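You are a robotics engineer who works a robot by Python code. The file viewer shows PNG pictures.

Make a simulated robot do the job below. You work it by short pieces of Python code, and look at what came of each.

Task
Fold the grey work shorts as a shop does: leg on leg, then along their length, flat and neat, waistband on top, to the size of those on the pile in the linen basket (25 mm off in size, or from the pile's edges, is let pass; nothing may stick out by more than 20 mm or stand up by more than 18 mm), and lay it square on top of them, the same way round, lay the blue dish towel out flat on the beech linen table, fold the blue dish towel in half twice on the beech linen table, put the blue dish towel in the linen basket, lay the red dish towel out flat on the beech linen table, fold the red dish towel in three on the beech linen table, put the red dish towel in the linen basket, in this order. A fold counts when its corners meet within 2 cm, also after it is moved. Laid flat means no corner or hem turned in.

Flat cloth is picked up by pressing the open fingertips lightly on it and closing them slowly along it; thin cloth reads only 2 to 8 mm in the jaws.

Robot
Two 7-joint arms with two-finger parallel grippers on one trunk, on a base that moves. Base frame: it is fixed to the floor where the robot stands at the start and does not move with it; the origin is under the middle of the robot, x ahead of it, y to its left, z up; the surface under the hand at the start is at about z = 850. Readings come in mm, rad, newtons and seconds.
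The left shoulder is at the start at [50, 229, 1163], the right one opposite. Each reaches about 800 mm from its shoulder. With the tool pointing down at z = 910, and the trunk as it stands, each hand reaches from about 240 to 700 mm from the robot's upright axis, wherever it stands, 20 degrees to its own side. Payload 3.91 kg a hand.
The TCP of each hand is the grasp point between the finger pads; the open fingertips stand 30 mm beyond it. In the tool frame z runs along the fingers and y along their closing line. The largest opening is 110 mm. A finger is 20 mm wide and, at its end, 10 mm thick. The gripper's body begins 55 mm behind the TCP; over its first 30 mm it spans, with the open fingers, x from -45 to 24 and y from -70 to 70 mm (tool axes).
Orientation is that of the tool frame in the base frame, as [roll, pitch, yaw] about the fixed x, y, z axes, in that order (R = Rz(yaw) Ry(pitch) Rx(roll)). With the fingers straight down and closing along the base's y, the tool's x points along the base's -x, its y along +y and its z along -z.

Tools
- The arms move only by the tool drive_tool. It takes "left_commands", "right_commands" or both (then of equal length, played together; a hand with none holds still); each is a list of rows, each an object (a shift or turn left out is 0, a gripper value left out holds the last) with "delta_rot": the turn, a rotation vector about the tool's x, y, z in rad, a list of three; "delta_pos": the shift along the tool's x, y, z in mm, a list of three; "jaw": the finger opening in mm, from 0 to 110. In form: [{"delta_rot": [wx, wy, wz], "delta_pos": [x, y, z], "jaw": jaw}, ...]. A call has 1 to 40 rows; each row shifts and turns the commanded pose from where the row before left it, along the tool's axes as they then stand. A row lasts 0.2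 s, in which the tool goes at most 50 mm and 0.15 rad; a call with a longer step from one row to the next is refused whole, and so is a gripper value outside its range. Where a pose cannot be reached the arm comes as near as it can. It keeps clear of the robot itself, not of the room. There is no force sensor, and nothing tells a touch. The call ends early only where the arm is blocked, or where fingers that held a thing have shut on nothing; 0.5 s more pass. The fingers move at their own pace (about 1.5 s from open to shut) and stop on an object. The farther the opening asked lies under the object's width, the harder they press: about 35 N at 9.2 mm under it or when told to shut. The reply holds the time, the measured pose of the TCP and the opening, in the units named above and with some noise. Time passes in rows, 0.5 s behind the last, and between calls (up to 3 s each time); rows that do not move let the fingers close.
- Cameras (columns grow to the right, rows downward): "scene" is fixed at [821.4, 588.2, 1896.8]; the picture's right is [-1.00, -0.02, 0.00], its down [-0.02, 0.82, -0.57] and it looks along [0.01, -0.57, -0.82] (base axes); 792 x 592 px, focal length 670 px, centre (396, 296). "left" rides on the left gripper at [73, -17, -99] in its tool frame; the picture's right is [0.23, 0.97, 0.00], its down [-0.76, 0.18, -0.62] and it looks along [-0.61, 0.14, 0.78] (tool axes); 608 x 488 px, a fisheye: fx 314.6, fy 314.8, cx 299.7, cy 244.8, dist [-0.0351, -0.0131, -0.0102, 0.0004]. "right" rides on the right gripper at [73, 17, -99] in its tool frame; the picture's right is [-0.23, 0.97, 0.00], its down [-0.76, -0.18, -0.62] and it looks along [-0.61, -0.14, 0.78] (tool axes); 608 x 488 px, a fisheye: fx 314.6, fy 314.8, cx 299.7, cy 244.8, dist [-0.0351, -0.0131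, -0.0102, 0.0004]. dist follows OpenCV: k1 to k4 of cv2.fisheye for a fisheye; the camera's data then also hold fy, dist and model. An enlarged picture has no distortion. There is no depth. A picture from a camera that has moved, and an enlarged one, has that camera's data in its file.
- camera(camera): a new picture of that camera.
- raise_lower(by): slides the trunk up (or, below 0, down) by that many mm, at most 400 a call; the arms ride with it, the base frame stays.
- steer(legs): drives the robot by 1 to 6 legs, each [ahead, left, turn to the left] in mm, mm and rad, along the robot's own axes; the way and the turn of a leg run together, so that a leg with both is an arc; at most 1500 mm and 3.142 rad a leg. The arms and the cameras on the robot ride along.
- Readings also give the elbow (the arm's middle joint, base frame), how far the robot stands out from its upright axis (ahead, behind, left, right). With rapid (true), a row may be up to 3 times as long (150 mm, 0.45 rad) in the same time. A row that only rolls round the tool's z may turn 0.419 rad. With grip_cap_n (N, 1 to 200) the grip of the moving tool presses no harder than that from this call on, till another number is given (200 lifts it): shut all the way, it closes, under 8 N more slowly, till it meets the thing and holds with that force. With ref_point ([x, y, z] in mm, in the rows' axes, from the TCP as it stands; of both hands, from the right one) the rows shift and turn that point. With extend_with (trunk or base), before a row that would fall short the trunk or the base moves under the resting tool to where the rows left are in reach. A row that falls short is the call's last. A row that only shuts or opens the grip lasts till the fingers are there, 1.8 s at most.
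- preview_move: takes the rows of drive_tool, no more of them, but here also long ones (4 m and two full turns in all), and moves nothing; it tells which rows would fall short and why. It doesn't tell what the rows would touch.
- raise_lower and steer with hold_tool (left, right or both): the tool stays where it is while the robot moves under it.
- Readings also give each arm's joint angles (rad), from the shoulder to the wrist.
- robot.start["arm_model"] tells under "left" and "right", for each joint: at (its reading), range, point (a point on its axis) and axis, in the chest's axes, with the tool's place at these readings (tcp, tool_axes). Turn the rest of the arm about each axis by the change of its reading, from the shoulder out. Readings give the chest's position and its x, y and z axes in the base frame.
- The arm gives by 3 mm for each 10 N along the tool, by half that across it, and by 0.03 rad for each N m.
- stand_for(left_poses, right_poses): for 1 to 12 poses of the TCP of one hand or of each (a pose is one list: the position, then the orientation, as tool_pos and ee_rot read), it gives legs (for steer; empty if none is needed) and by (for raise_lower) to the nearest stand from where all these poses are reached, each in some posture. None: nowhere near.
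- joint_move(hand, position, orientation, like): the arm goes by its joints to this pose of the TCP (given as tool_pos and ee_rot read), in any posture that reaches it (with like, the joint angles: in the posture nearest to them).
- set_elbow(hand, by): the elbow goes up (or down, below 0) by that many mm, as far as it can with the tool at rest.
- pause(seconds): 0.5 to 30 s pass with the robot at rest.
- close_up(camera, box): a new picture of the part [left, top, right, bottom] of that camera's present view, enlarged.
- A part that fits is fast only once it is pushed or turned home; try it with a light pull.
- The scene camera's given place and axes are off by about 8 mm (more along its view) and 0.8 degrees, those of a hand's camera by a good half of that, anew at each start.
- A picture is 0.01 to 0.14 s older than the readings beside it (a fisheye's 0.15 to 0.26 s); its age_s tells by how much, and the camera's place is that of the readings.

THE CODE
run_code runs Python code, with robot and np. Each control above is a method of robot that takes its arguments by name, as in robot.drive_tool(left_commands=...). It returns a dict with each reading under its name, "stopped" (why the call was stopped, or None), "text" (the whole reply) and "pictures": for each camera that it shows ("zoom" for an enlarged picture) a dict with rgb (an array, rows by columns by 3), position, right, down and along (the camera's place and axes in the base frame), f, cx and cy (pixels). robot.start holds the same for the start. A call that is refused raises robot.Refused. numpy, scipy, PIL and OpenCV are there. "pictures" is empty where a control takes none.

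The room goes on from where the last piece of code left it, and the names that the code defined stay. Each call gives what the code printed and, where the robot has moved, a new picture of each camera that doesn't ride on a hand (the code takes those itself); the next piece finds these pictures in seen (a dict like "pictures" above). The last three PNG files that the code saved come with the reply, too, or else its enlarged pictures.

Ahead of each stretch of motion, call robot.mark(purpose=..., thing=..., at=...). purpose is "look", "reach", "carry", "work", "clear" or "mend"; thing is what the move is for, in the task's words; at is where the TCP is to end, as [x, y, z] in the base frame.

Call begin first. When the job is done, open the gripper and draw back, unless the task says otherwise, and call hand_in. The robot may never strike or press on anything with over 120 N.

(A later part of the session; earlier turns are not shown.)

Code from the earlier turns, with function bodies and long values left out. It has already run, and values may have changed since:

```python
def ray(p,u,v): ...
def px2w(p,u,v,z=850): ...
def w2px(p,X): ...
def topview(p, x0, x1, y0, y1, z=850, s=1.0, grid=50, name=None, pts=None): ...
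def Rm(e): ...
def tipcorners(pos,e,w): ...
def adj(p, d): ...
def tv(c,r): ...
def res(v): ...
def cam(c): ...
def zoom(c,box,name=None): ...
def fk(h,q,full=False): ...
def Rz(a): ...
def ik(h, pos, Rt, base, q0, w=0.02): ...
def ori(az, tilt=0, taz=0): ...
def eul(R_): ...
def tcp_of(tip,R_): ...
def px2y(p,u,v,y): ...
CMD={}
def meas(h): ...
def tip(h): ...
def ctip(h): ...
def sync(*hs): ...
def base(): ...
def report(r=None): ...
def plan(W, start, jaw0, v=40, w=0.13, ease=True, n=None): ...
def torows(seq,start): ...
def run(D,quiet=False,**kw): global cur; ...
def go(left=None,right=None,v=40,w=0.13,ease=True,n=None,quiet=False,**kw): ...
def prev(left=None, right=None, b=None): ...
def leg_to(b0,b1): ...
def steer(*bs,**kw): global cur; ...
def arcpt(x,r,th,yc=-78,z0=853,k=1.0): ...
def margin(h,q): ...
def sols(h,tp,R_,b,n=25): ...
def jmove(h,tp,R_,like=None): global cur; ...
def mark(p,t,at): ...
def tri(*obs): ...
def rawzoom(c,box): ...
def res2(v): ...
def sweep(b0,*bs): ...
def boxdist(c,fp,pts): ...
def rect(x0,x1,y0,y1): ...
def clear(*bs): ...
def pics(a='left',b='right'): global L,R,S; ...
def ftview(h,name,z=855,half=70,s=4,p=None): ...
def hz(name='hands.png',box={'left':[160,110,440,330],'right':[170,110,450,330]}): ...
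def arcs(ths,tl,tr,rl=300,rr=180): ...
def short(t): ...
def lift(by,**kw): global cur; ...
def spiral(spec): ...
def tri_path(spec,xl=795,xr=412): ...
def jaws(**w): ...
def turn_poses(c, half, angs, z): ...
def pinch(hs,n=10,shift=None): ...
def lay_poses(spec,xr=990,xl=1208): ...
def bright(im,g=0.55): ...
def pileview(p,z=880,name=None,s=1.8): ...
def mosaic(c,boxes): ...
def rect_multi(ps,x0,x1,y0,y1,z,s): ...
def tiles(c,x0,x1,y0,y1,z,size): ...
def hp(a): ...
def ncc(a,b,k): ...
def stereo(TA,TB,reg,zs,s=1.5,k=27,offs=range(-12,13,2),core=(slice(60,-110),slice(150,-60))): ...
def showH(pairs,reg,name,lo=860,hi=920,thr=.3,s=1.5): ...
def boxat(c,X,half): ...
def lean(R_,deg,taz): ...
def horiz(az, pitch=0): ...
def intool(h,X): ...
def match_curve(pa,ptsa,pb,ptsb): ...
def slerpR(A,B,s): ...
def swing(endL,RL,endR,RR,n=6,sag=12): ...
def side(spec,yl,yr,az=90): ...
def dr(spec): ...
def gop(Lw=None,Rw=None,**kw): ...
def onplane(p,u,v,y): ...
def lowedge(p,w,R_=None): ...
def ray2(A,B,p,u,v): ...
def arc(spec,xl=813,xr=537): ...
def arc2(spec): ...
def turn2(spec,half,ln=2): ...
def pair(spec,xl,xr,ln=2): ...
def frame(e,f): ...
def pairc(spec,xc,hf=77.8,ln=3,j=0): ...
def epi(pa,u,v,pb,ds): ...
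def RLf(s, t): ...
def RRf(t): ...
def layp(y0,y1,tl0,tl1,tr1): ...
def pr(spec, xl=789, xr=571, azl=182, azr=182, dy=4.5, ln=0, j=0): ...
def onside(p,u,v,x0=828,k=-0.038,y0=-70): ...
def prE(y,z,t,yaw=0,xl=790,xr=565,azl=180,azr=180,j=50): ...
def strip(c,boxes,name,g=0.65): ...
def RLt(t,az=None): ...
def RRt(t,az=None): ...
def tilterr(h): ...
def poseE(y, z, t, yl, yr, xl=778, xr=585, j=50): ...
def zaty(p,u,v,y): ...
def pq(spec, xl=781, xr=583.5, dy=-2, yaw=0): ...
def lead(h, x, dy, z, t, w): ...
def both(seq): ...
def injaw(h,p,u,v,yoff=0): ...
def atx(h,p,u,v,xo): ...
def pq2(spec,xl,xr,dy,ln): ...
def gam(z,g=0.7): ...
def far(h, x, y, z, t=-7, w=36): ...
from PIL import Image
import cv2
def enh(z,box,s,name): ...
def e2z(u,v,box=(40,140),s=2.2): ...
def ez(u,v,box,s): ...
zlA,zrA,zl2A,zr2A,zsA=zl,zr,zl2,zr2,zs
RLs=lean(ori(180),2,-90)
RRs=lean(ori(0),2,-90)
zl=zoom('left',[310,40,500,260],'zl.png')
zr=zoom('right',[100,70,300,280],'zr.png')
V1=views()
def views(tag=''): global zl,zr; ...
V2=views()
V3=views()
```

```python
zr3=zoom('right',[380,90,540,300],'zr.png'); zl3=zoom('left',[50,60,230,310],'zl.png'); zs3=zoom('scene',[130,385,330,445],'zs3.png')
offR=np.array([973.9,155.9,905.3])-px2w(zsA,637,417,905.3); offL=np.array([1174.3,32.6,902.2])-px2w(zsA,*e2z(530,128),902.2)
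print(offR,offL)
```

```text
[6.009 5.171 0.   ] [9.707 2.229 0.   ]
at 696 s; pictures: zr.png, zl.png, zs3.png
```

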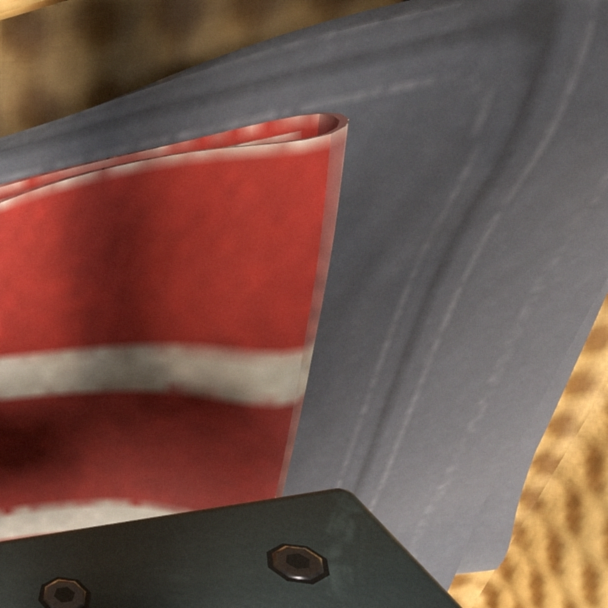

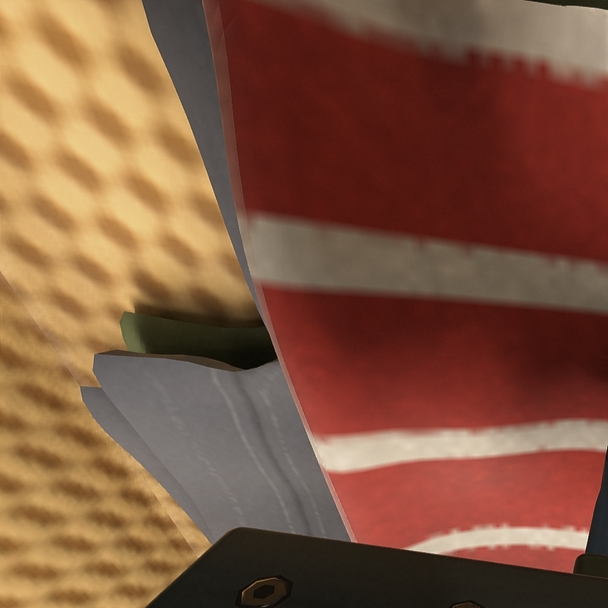

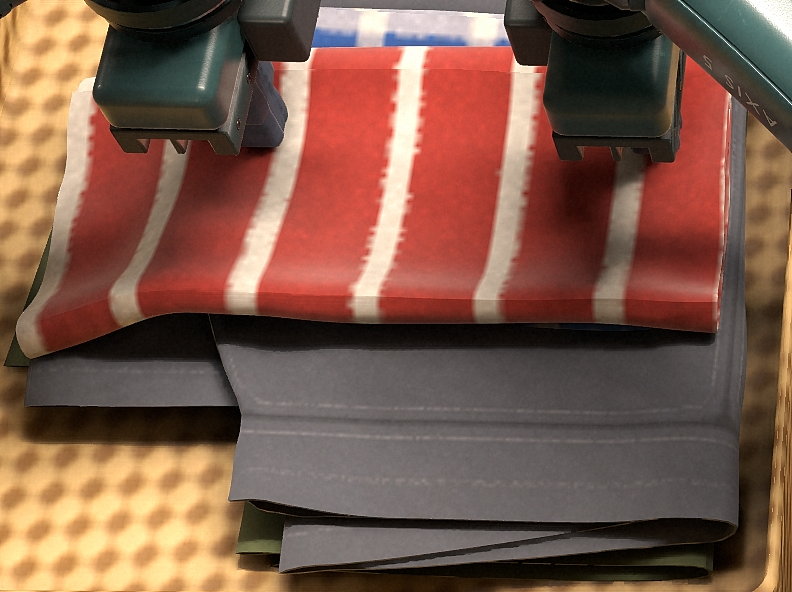

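```python
def sh(p,o): q=dict(p); q['position']=np.array(p['position'])+o; return q
sR=sh(zs3,offR); sL=sh(zs3,offL)
print('R corner old crease',tri((sR,714,302),(zr3,331,137)),' outer',tri((sR,714,325),(zr3,347,124)))
print('R s6 old crease',tri((sR,627,297),(zr3,304,349)),tri((sR,593,298),(zr3,293,406)),' outer',tri((sR,626,316),(zr3,312,347)))
print('L s3 old crease',tri((sL,224,292),(zl3,318,437)),tri((sL,258,292),(zl3,330,471)),' outer',tri((sL,227,308),(zl3,312,438)))
print('L s2 old crease',tri((sL,110,296),(zl3,249,213)),tri((sL,137,292),(zl3,262,283)),' outer',tri((sL,119,323),(zl3,240,212)))
print('inner flap end R',px2w(zr3,301,133,910),px2w(zr3,347,124,912))
print('blue near edge',px2w(sR,570,329,903),px2w(sR,570,329,897))
```

```text
R corner old crease (array([972.5, 130.7, 908.2]), array([0.1, 0.1]))  outer (array([973.1, 137.3, 900.7]), array([0.2, 0.2]))
R s6 old crease (array([1008.1,  131.4,  914.3]), array([0.8, 0.8])) (array([1021.7,  132.1,  914.4]), array([0.7, 0.7]))  outer (array([1009.9,  136.5,  909. ]), array([2.3, 2.3]))
L s3 old crease (array([1171.4,  130.4,  920.8]), array([2.4, 2.4])) (array([1158.7,  130.4,  919.8]), array([1.4, 1.4]))  outer (array([1169.1,  135.1,  917.6]), array([3.6, 3.6]))
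L s2 old crease (array([1219.4,  132. ,  916.3]), array([1.2, 1.2])) (array([1207.5,  131.5,  919.7]), array([1.3, 1.3]))  outer (array([1216.5,  139.9,  907.7]), array([1.2, 1.2]))
inner flap end R [970.247 124.877 910.   ] [969.786 130.434 912.   ]
blue near edge [1031.085  141.075  903.   ] [1032.31  138.35  897.  ]
at 696 s; pictures: none, as the robot has not moved
```

```python
AZ={'left':180,'right':0}
def fpose(h,P,t,w):
    R_=lean(ori(AZ[h]),t,-90); e=np.array([0,np.cos(np.radians(t)),-np.sin(np.radians(t))])
    c=np.array(P,float)+e*(w/2+5); return (c-30*R_[:,2],R_)
def fseq(h,keys):
    # keys: (rows, P, t, w); first is the start. jaw is sent one row late to match the arm's lag
    out=[];W=[]
    for (n0,P0,t0,w0),(n,P1,t1,w1) in zip(keys[:-1],keys[1:]):
        for i in range(1,n+1):
            f=i/n; w=w0+(w1-w0)*f
            out.append(fpose(h,np.array(P0)*(1-f)+np.array(P1)*f,t0+(t1-t0)*f,w)); W.append(w)
    W=[keys[0][3]]+W[:-1]
    return [(p,R_,float(w)) for (p,R_),w in zip(out,W)]
PL=[1178,38,895.7];PR=[1008,39,893.7]
D={'left':fseq('left',[(0,PL,2,0),(3,PL,-10,0),(1,PL,-13,12),(4,PL,-18,42),(5,PL,-19,84),(1,PL,-17,88),(4,PL,-7,88),(3,PL,-3.5,88)]),
   'right':fseq('right',[(0,PR,2,0),(3,PR,-10,0),(1,PR,-13,12),(4,PR,-17,42),(5,PR,-17,83),(1,PR,-15,87),(4,PR,-6,87),(3,PR,-2.5,87)])}
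for h in D: print(h,(fpose(h,PL if h=='left' else PR,2,0)[0]-CMD[h][0]).round(2))
t=robot.preview_move(**{h+'_commands':torows(D[h],CMD[h]) for h in D})['text'];print(short(t))
if 'every row' in t:
    mark('mend','near fold of the red dish towel',D['right'][-1][0])
    run(D)
    pics()
    zs=zoom('scene',[115,305,355,485],'zs.png')
    def views():
        global zl,zr
        zl=zoom('left',[350,15,550,280]); zr=zoom('right',[70,110,260,300])
        a=topview(zl,1140,1290,-40,80,z=901,s=4,grid=20); b=topview(zr,940,1060,-40,80,z=901,s=4,grid=20)
        im=np.hstack([a,b]).astype(np.float32); bl=cv2.GaussianBlur(im,(0,0),5)
        return np.clip(bl+(im-bl)*2.5,0,255).astype(np.uint8)
    V4=views(); Image.fromarray(np.vstack([V3,V4])).save('v.png')
```

```text
left [ 0.   -0.    0.03]
right [ 0.   -0.    0.03]
every row is in reach
left tip [1178.    87.6  899.5] err [-0.   0.7  0.8] rot 0.4 w 87.9 q [1.326, 0.319, -1.333, 1.304, -1.784, 1.689, 2.525]
right tip [1007.7   87.2  896.6] err [-0.3 -0.2  0.8] rot 0.3 w 87.4 q [1.319, 0.375, -1.335, 1.346, -1.792, 1.679, 2.505]
base [1104.2  607.9  -90.1 1165.5] t 701.0 stopped None
at 701 s; pictures: scene, hands.png, zs.png, v.png
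```

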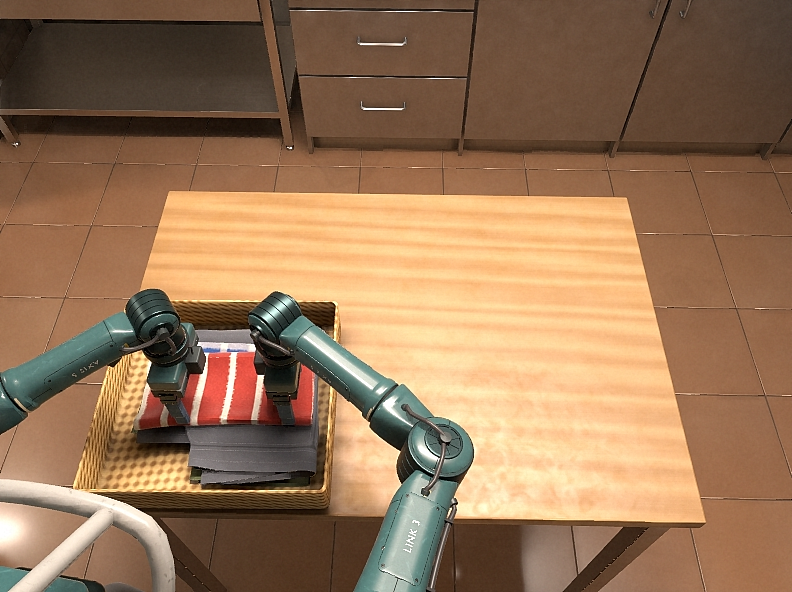

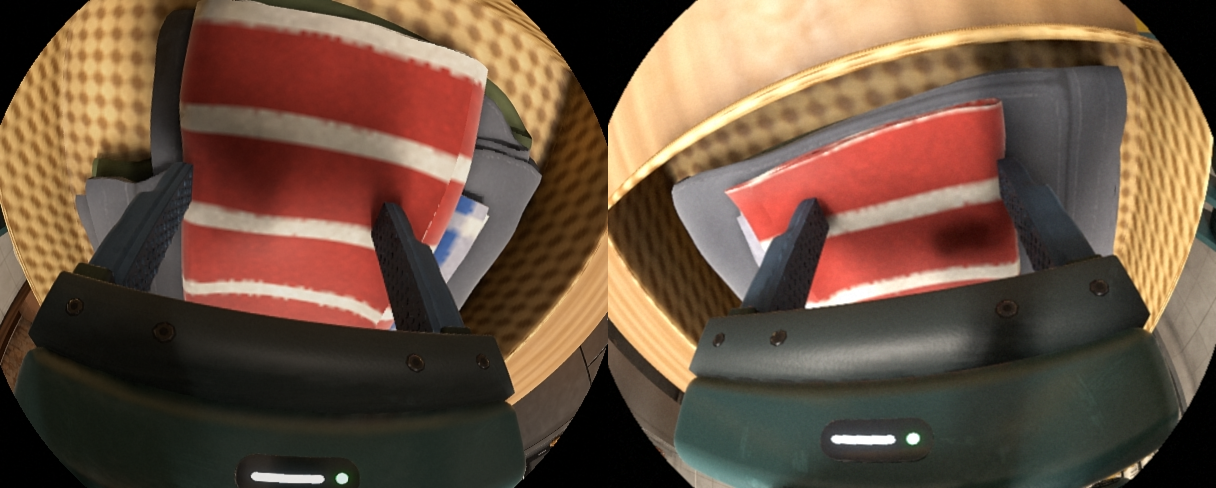

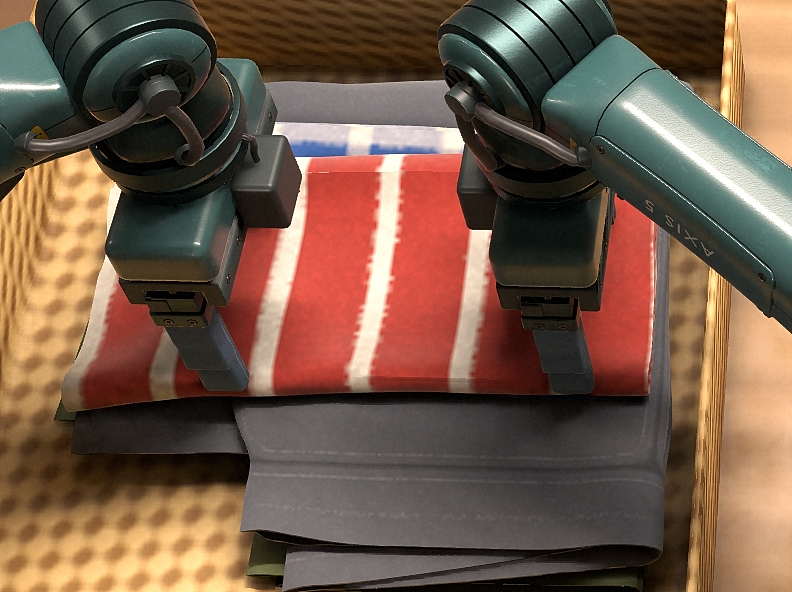

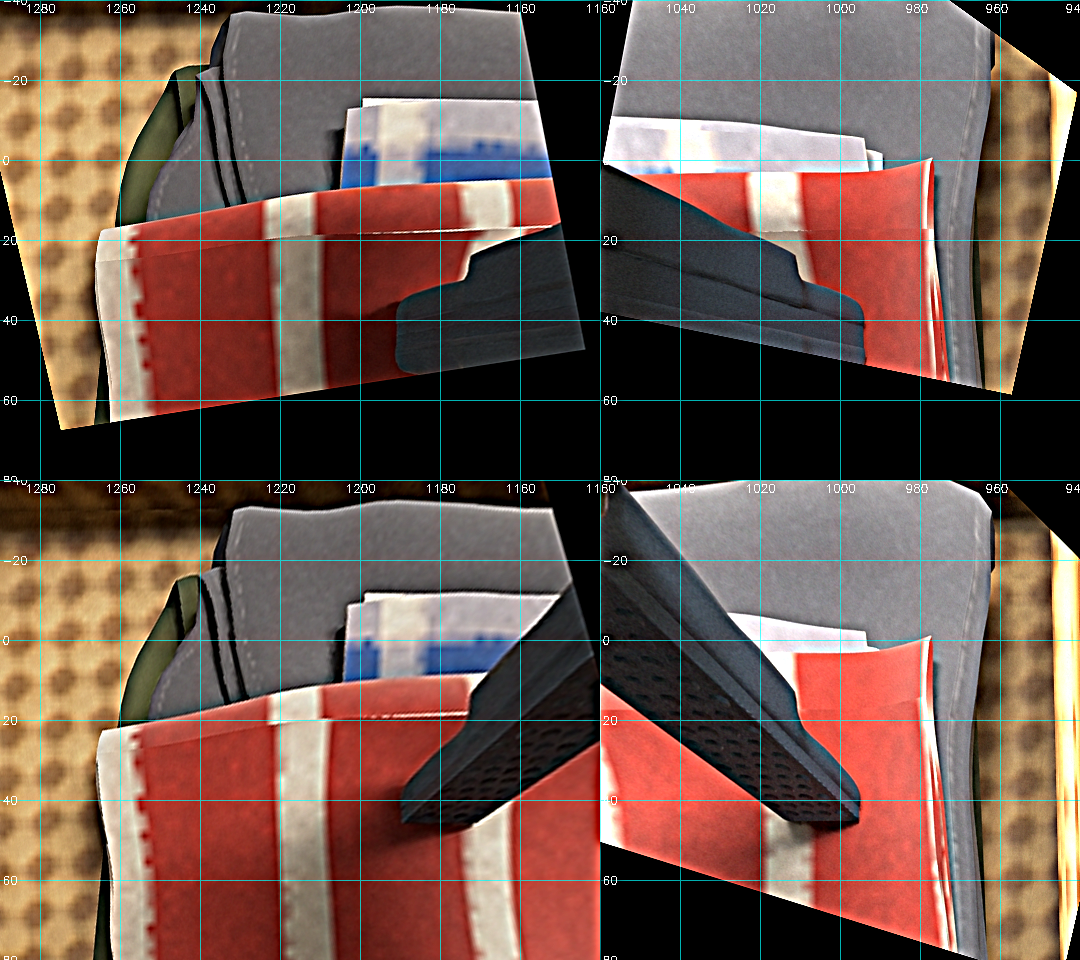

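```python
z1=zoom('right',[320,85,440,215],'z1.png'); z2=zoom('right',[105,150,215,250],'z2.png'); z3=zoom('left',[140,0,260,230],'z3.png')
enh(z2,(0,0,608,608),1.3,'z2.png')
```

```text
at 701 s; pictures: z1.png, z3.png, z2.png
```

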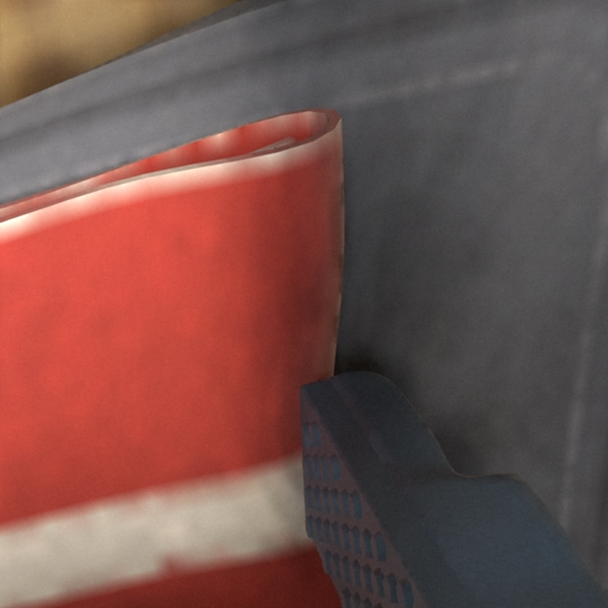

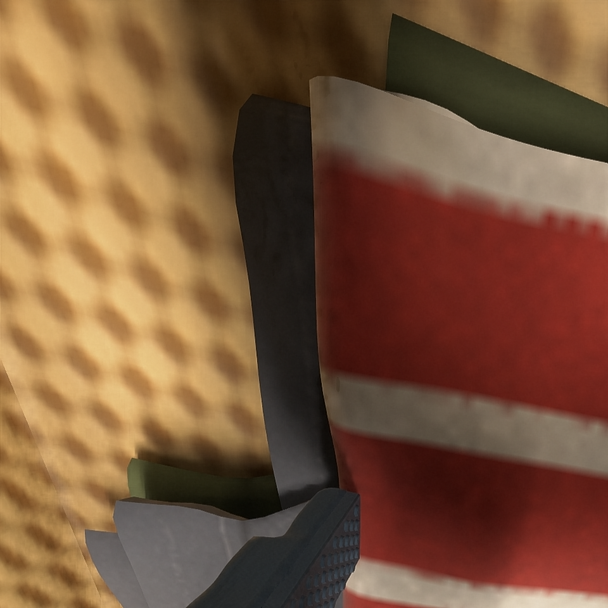

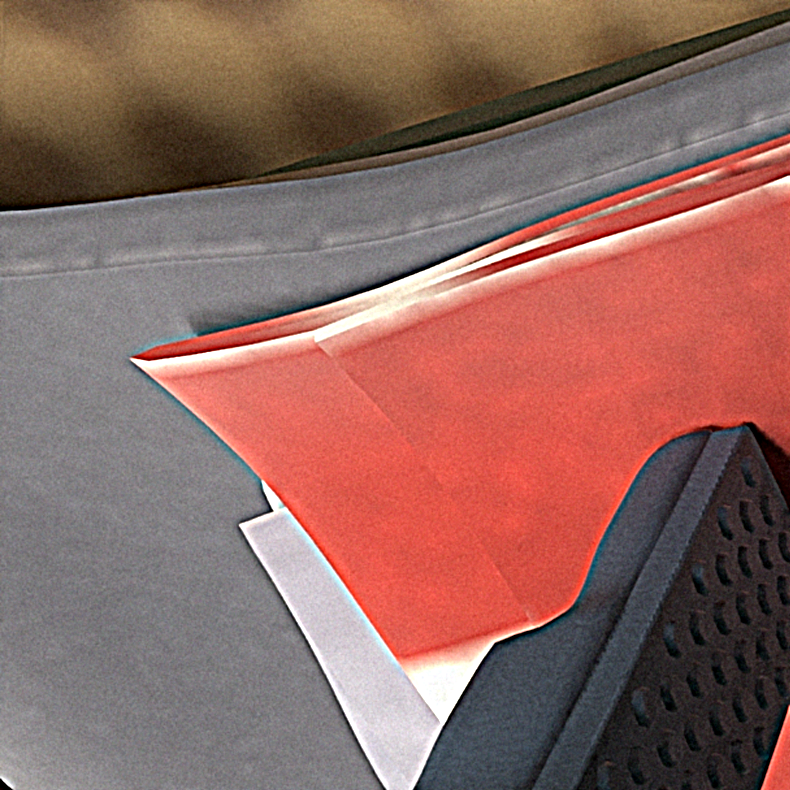

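```python
PR2=[1008,32,894.2]
D={'right':fseq('right',[(0,PR,-2.5,87),(4,PR2,-2.0,87)])}
mark('mend','top flap of the red dish towel',D['right'][-1][0])
run(D)
pics()
V5=views(); Image.fromarray(np.vstack([V4,V5])).save('v.png')
zs=zoom('scene',[115,305,355,485],'zs.png');z1=zoom('right',[320,85,440,215],'z1.png')
```

```text
left tip [1177.8   87.6  899.6] err [-0.2  0.7  0.9] rot 0.4 w 87.9 q [1.326, 0.318, -1.332, 1.302, -1.784, 1.689, 2.525]
right tip [1007.5   81.   896.3] err [-0.5  0.5  0.4] rot 0.4 w 87.4 q [1.325, 0.363, -1.34, 1.319, -1.799, 1.676, 2.491]
base [1104.2  607.9  -90.1 1165.4] t 702.1 stopped None
at 702 s; pictures: scene, v.png, zs.png, z1.png
```

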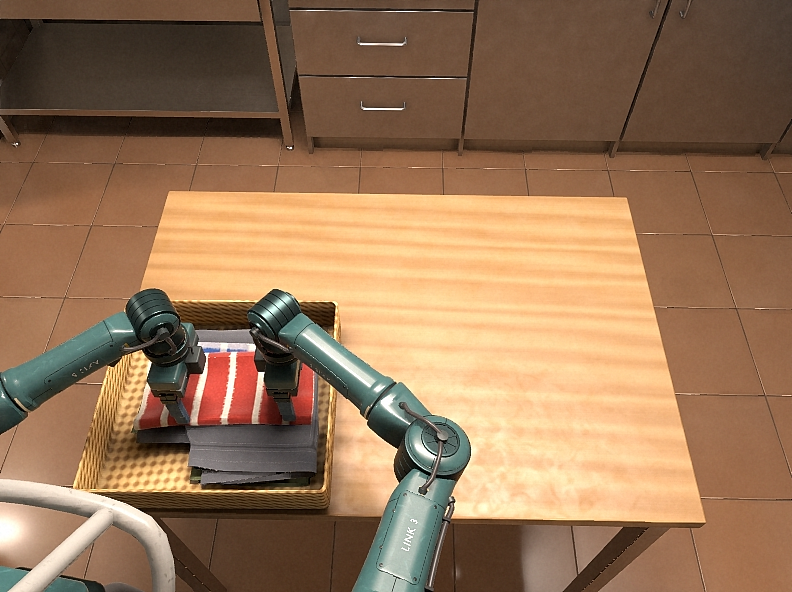

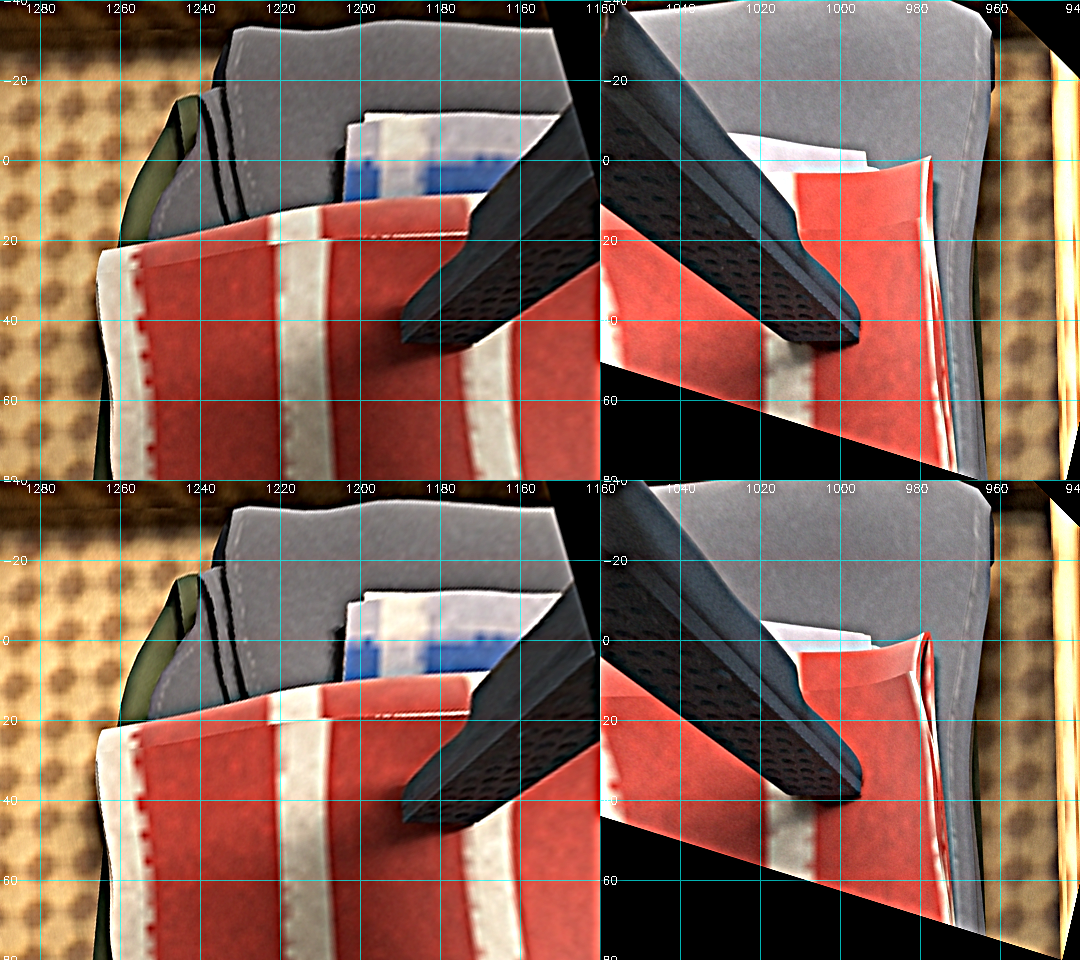

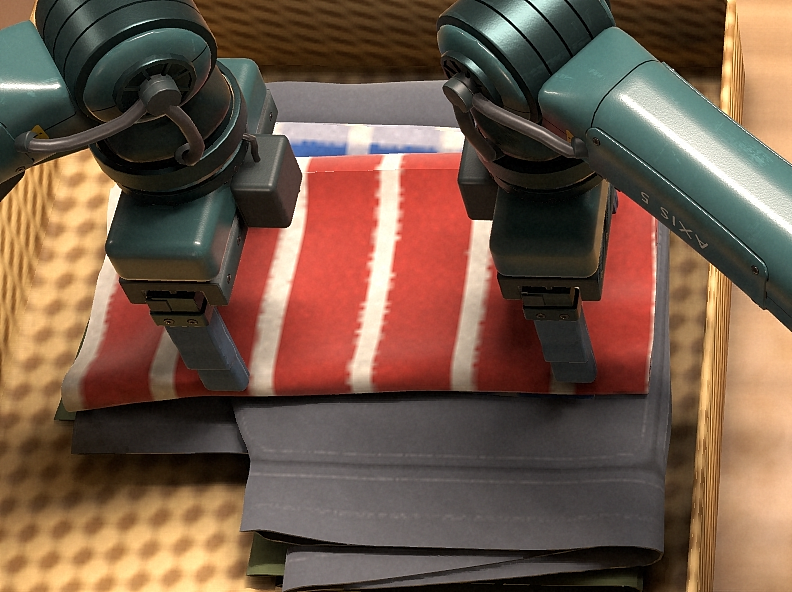

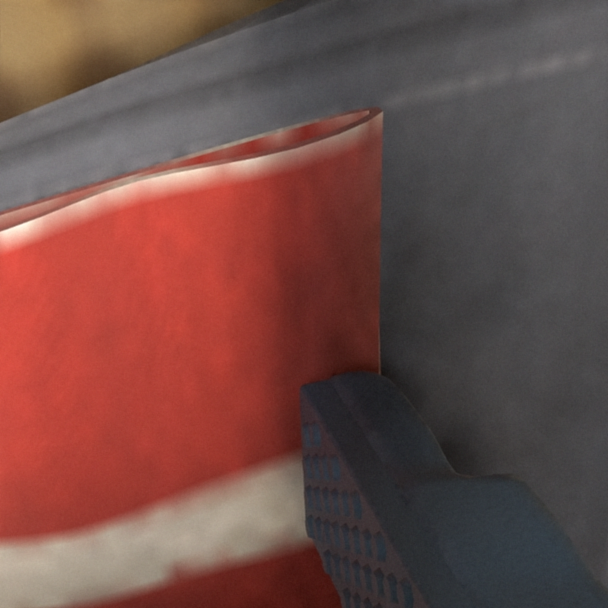

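```python
z3=zoom('left',[140,0,260,230],'z3.png'); z2=zoom('scene',[125,385,225,445],'z2.png'); z4=zoom('scene',[215,385,325,445],'z4.png')
```

```text
at 702 s; pictures: z3.png, z2.png, z4.png
```

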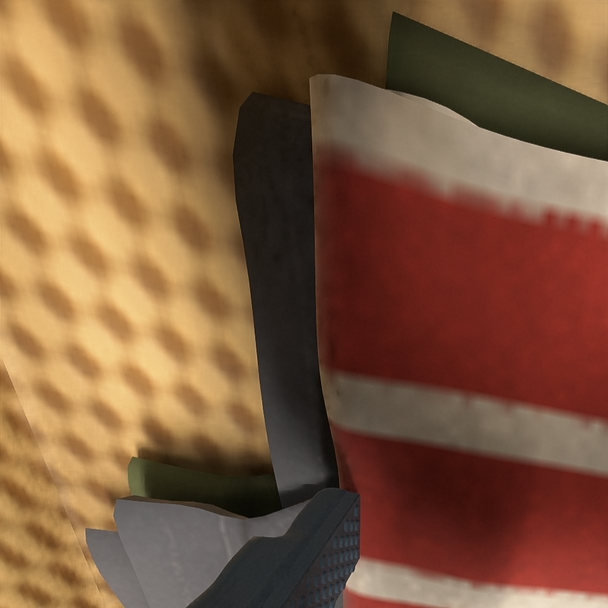

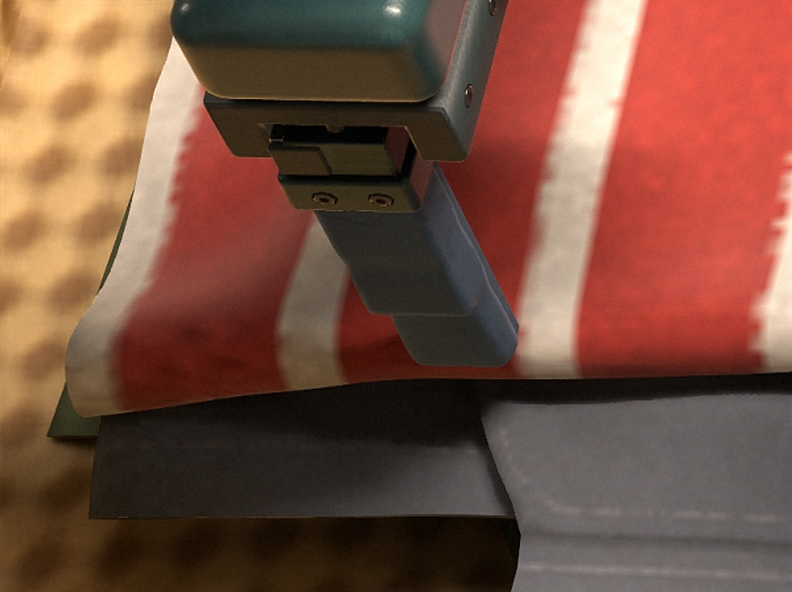

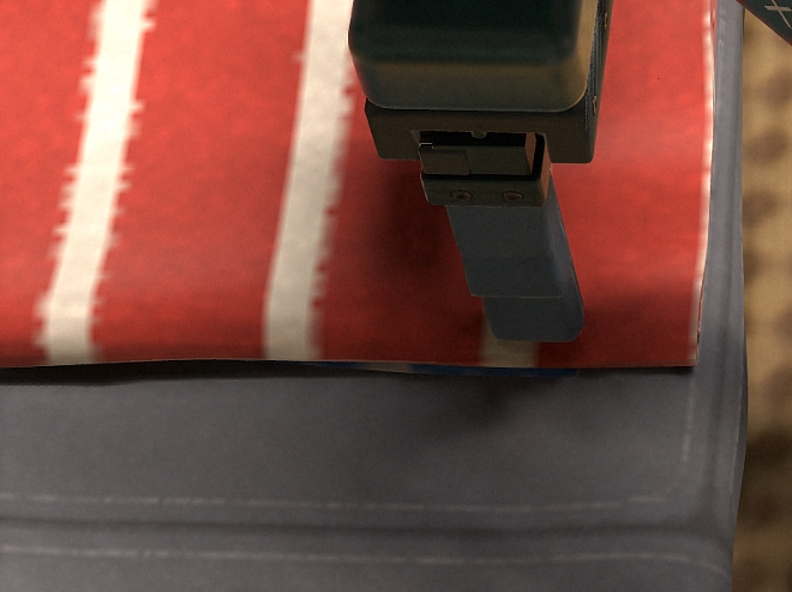

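```python
PL2=[1178,35.5,895.5]
D={'left':fseq('left',[(0,PL,-3.5,88),(3,PL2,-1.0,88),(2,PL2,-0.5,88),(2,PL2,-0.5,88)]),
   'right':fseq('right',[(0,PR2,-2.0,87),(3,PR2,-0.5,87),(2,PR2,0,87),(2,PR2,0,87)])}
mark('mend','near fold of the red dish towel',D['left'][-1][0])
run(D,quiet=True)
tl,tr=ctip('left'),ctip('right')
mark('clear','red dish towel',[1008,85,990])
gop([(tl+[0,0,10],None,88),(tl+[0,0,24],None,88)],[(tr+[0,0,10],None,87),(tr+[0,0,24],None,87)],v=5,ease=False,quiet=True)
gop([(tl+[18,2,65],None,100)],[(tr+[0,2,65],None,100)],v=16)
pics()
zl=zoom('left',[150,20,500,300],'zl.png'); zr=zoom('right',[120,70,400,290],'zr.png')
zs=zoom('scene',[115,305,355,485],'zs.png')
```

```text
Traceback (most recent call last):
  File "code346", line 8, in <module>
    gop([(tl+[0,0,10],None,88),(tl+[0,0,24],None,88)],[(tr+[0,0,10],None,87),(tr+[0,0,24],None,87)],v=5,ease=False,quiet=True)
    ~~~^^^^^^^^^^^^^^^^^^^^^^^^^^^^^^^^^^^^^^^^^^^^^^^^^^^^^^^^^^^^^^^^^^^^^^^^^^^^^^^^^^^^^^^^^^^^^^^^^^^^^^^^^^^^^^^^^^^^^^^
  File "code155", line 3, in gop
    t=prev(Lw,Rw)
  File "code11", line 69, in prev
    seq=[(A@(tcp_of(q[0],q[1])-b[[0,1,3]])+bn[[0,1,3]],A@q[1],q[2] if len(q)>2 and q[2] is not None else JAW[h]) for q in x]
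             ~~~~~~^^^^^^^^^^^
  File "code9", line 32, in tcp_of
    def tcp_of(tip,R_): return np.array(tip,float)-30*R_[:,2]
                                                      ~~^^^^^
TypeError: 'NoneType' object is not subscriptable
at 704 s; pictures: scene
```

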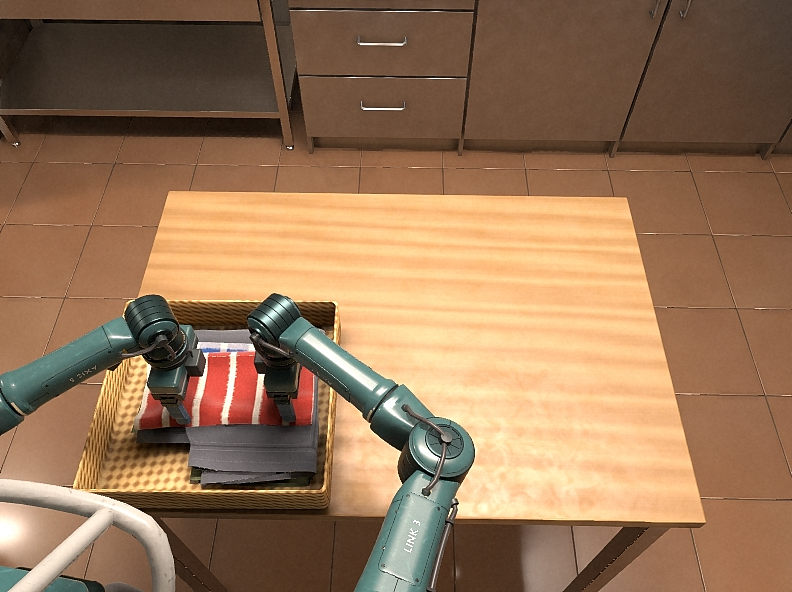

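```python
tl,tr=ctip('left'),ctip('right'); Rl,Rr=CMD['left'][1],CMD['right'][1]
mark('clear','red dish towel',[1008,83,990])
dz=[3,7,12,18,26,37,50,60,65]
D={'left':[(CMD['left'][0]+[max(0,d-26)*0.6,0,d],Rl,88.) for d in dz],'right':[(CMD['right'][0]+[0,0,d],Rr,87.) for d in dz]}
t=robot.preview_move(**{h+'_commands':torows(D[h],CMD[h]) for h in D})['text'];print(short(t))
run(D)
pics()
zl=zoom('left',[170,30,480,300],'zl.png'); zr=zoom('right',[130,70,400,290],'zr.png')
zs=zoom('scene',[115,305,355,485],'zs.png')
```

```text
every row is in reach
left tip [1201.3   85.   961.4] err [-0.1  0.5  0.5] rot 0.5 w 87.9 q [1.415, 0.396, -1.279, 1.396, -1.74, 1.772, 2.539]
right tip [1006.8   80.6  959.3] err [-1.2  0.1  0.1] rot 0.3 w 87.4 q [1.419, 0.379, -1.292, 1.375, -1.754, 1.765, 2.529]
base [1104.1  607.6  -90.1 1165.4] t 705.9 stopped None
at 706 s; pictures: scene, zl.png, zr.png, zs.png
```

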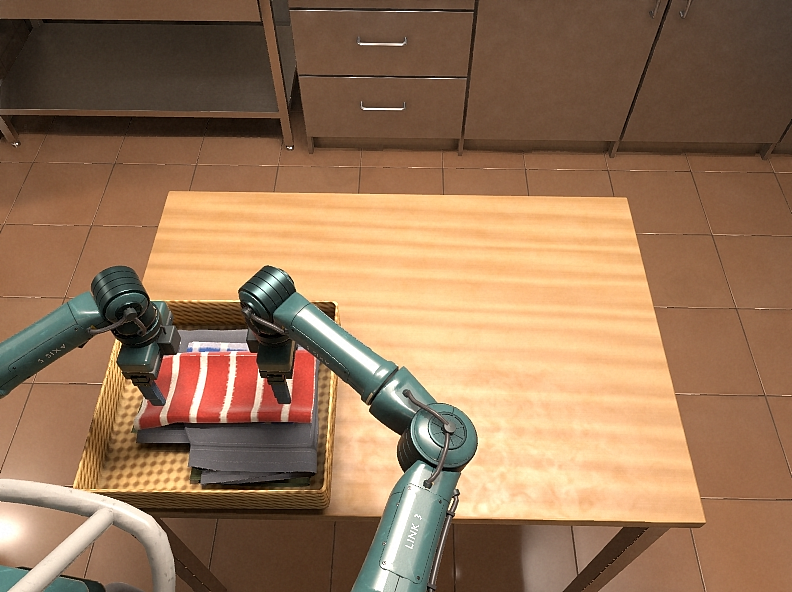

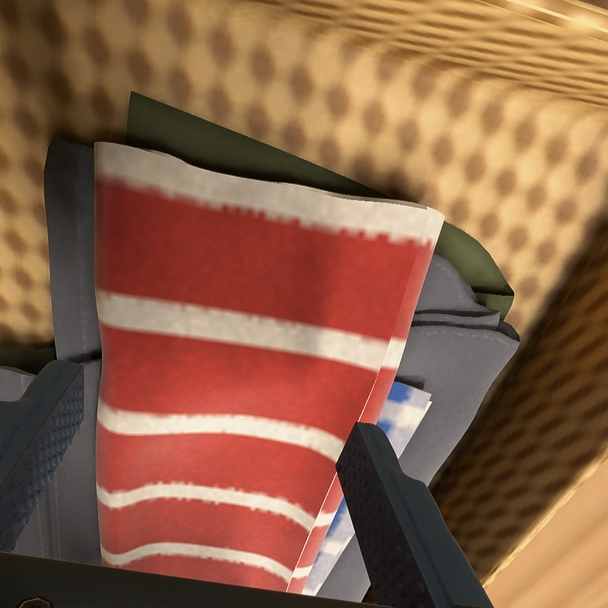

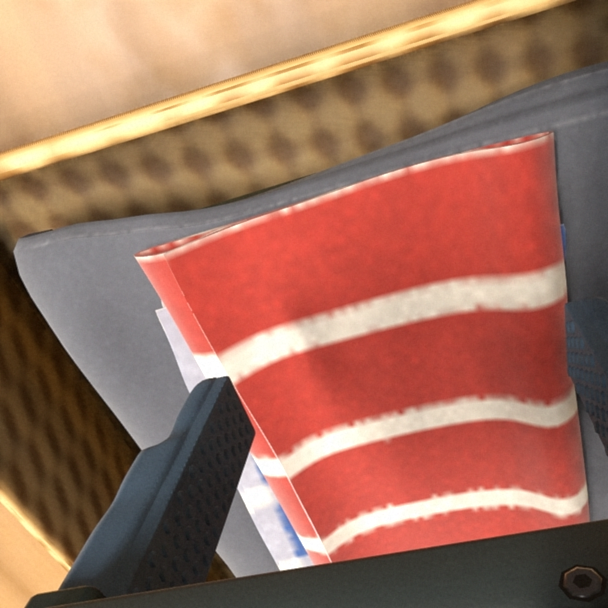

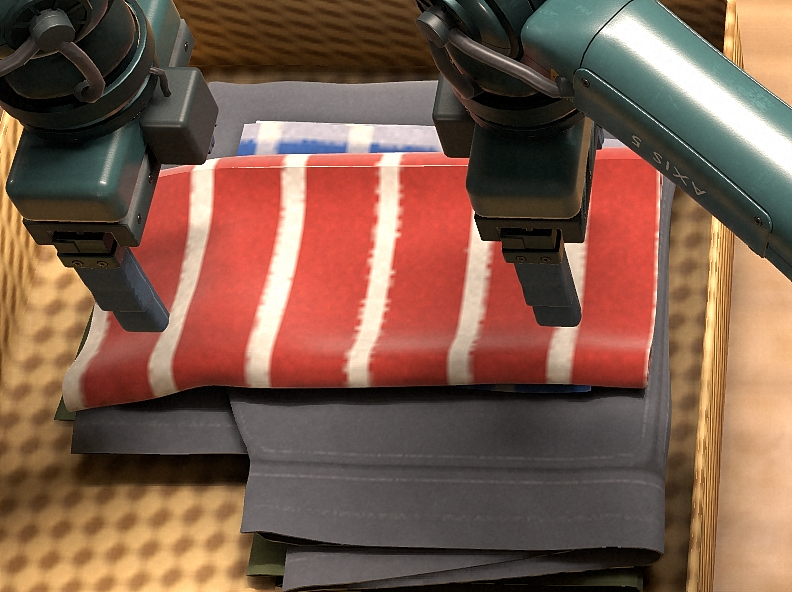

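```python
def zat(c,X,half,name=None,g=None):
    z=zoom(c,boxat(c,X,half)); return z
a=zat('right',[974,130,903],32); b=zat('right',[980,8,903],32); c=zat('left',[1260,130,885],36); d=zat('left',[1240,5,885],55)
ZZ=(a,b,c,d)
Image.fromarray(np.vstack([np.hstack([gam(a,0.8),gam(b,1.2)]),np.hstack([gam(c,0.8),gam(d,1.0)])])).save('q.png')
```

```text
at 706 s; pictures: q.png
```

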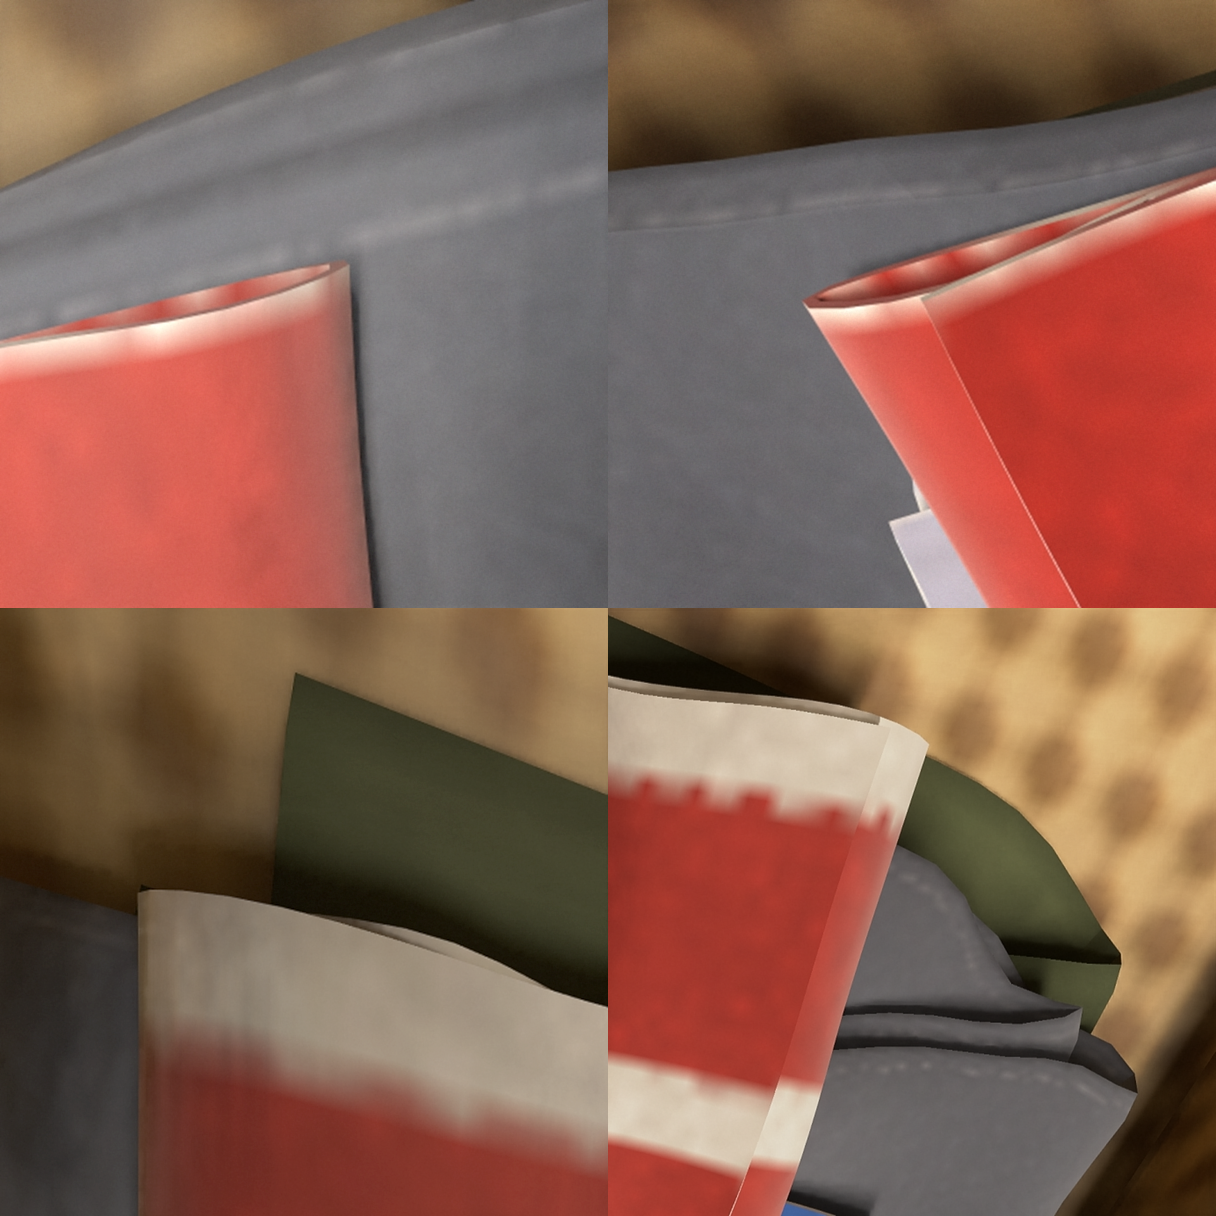

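```python
a,b,c,d=ZZ
print('R hem gap',(px2w(b,921-608,298,904)-px2w(b,804-608,302,901)).round(1), px2w(b,804-608,302,901).round(1))
print('L hem gap',(px2w(d,880-608,722-608,882)-px2w(d,929-608,745-608,877)).round(1), px2w(d,929-608,745-608,877).round(1))
print('R wrap',px2w(a,348,264,899).round(1),'L wrap',px2w(c,138,887-608,885).round(1))
RLc=lean(ori(180),4,-90);RRc=lean(ori(0),4,-90)
Lw=[([1250,105,995],RLc,100),([1345,135,1015],RLc,110)];Rw=[([975,100,995],RRc,100),([905,135,1015],RRc,110)]
mark('clear','red dish towel',[905,137,1045])
gop(Lw,Rw,v=30)
pics()
a=zat('right',[974,118,900],26); b=zat('right',[980,70,903],70); c=zat('left',[1260,120,885],26); d=zat('left',[1245,70,885],70)
ZZ2=(a,b,c,d)
Image.fromarray(np.vstack([np.hstack([gam(a,0.8),gam(b,1.1)]),np.hstack([gam(c,0.7),gam(d,0.9)])])).save('q.png')
zs=zoom('scene',[115,305,355,485],'zs.png')
```

```text
R hem gap [ 1.2 11.1  3. ] [976.   -3.4 901. ]
L hem gap [ 1.2 10.4  5. ] [1267.8    6.7  877. ]
R wrap [971.5 135.3 899. ] L wrap [1261.5  147.3  885. ]
left tip [1345.4  135.5 1015. ] err [ 0.4  0.5 -0. ] rot 0.4 w 109.9 q [1.492, 0.887, -1.246, 1.791, -1.613, 1.791, 2.461]
right tip [ 904.4  134.7 1014.7] err [-0.6 -0.3 -0.3] rot 0.1 w 109.5 q [1.503, 0.773, -1.262, 1.778, -1.623, 1.798, 2.553]
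base [1104.2  607.6  -90.1 1165. ] t 707.8 stopped None
at 708 s; pictures: scene, hands.png, q.png, zs.png
```

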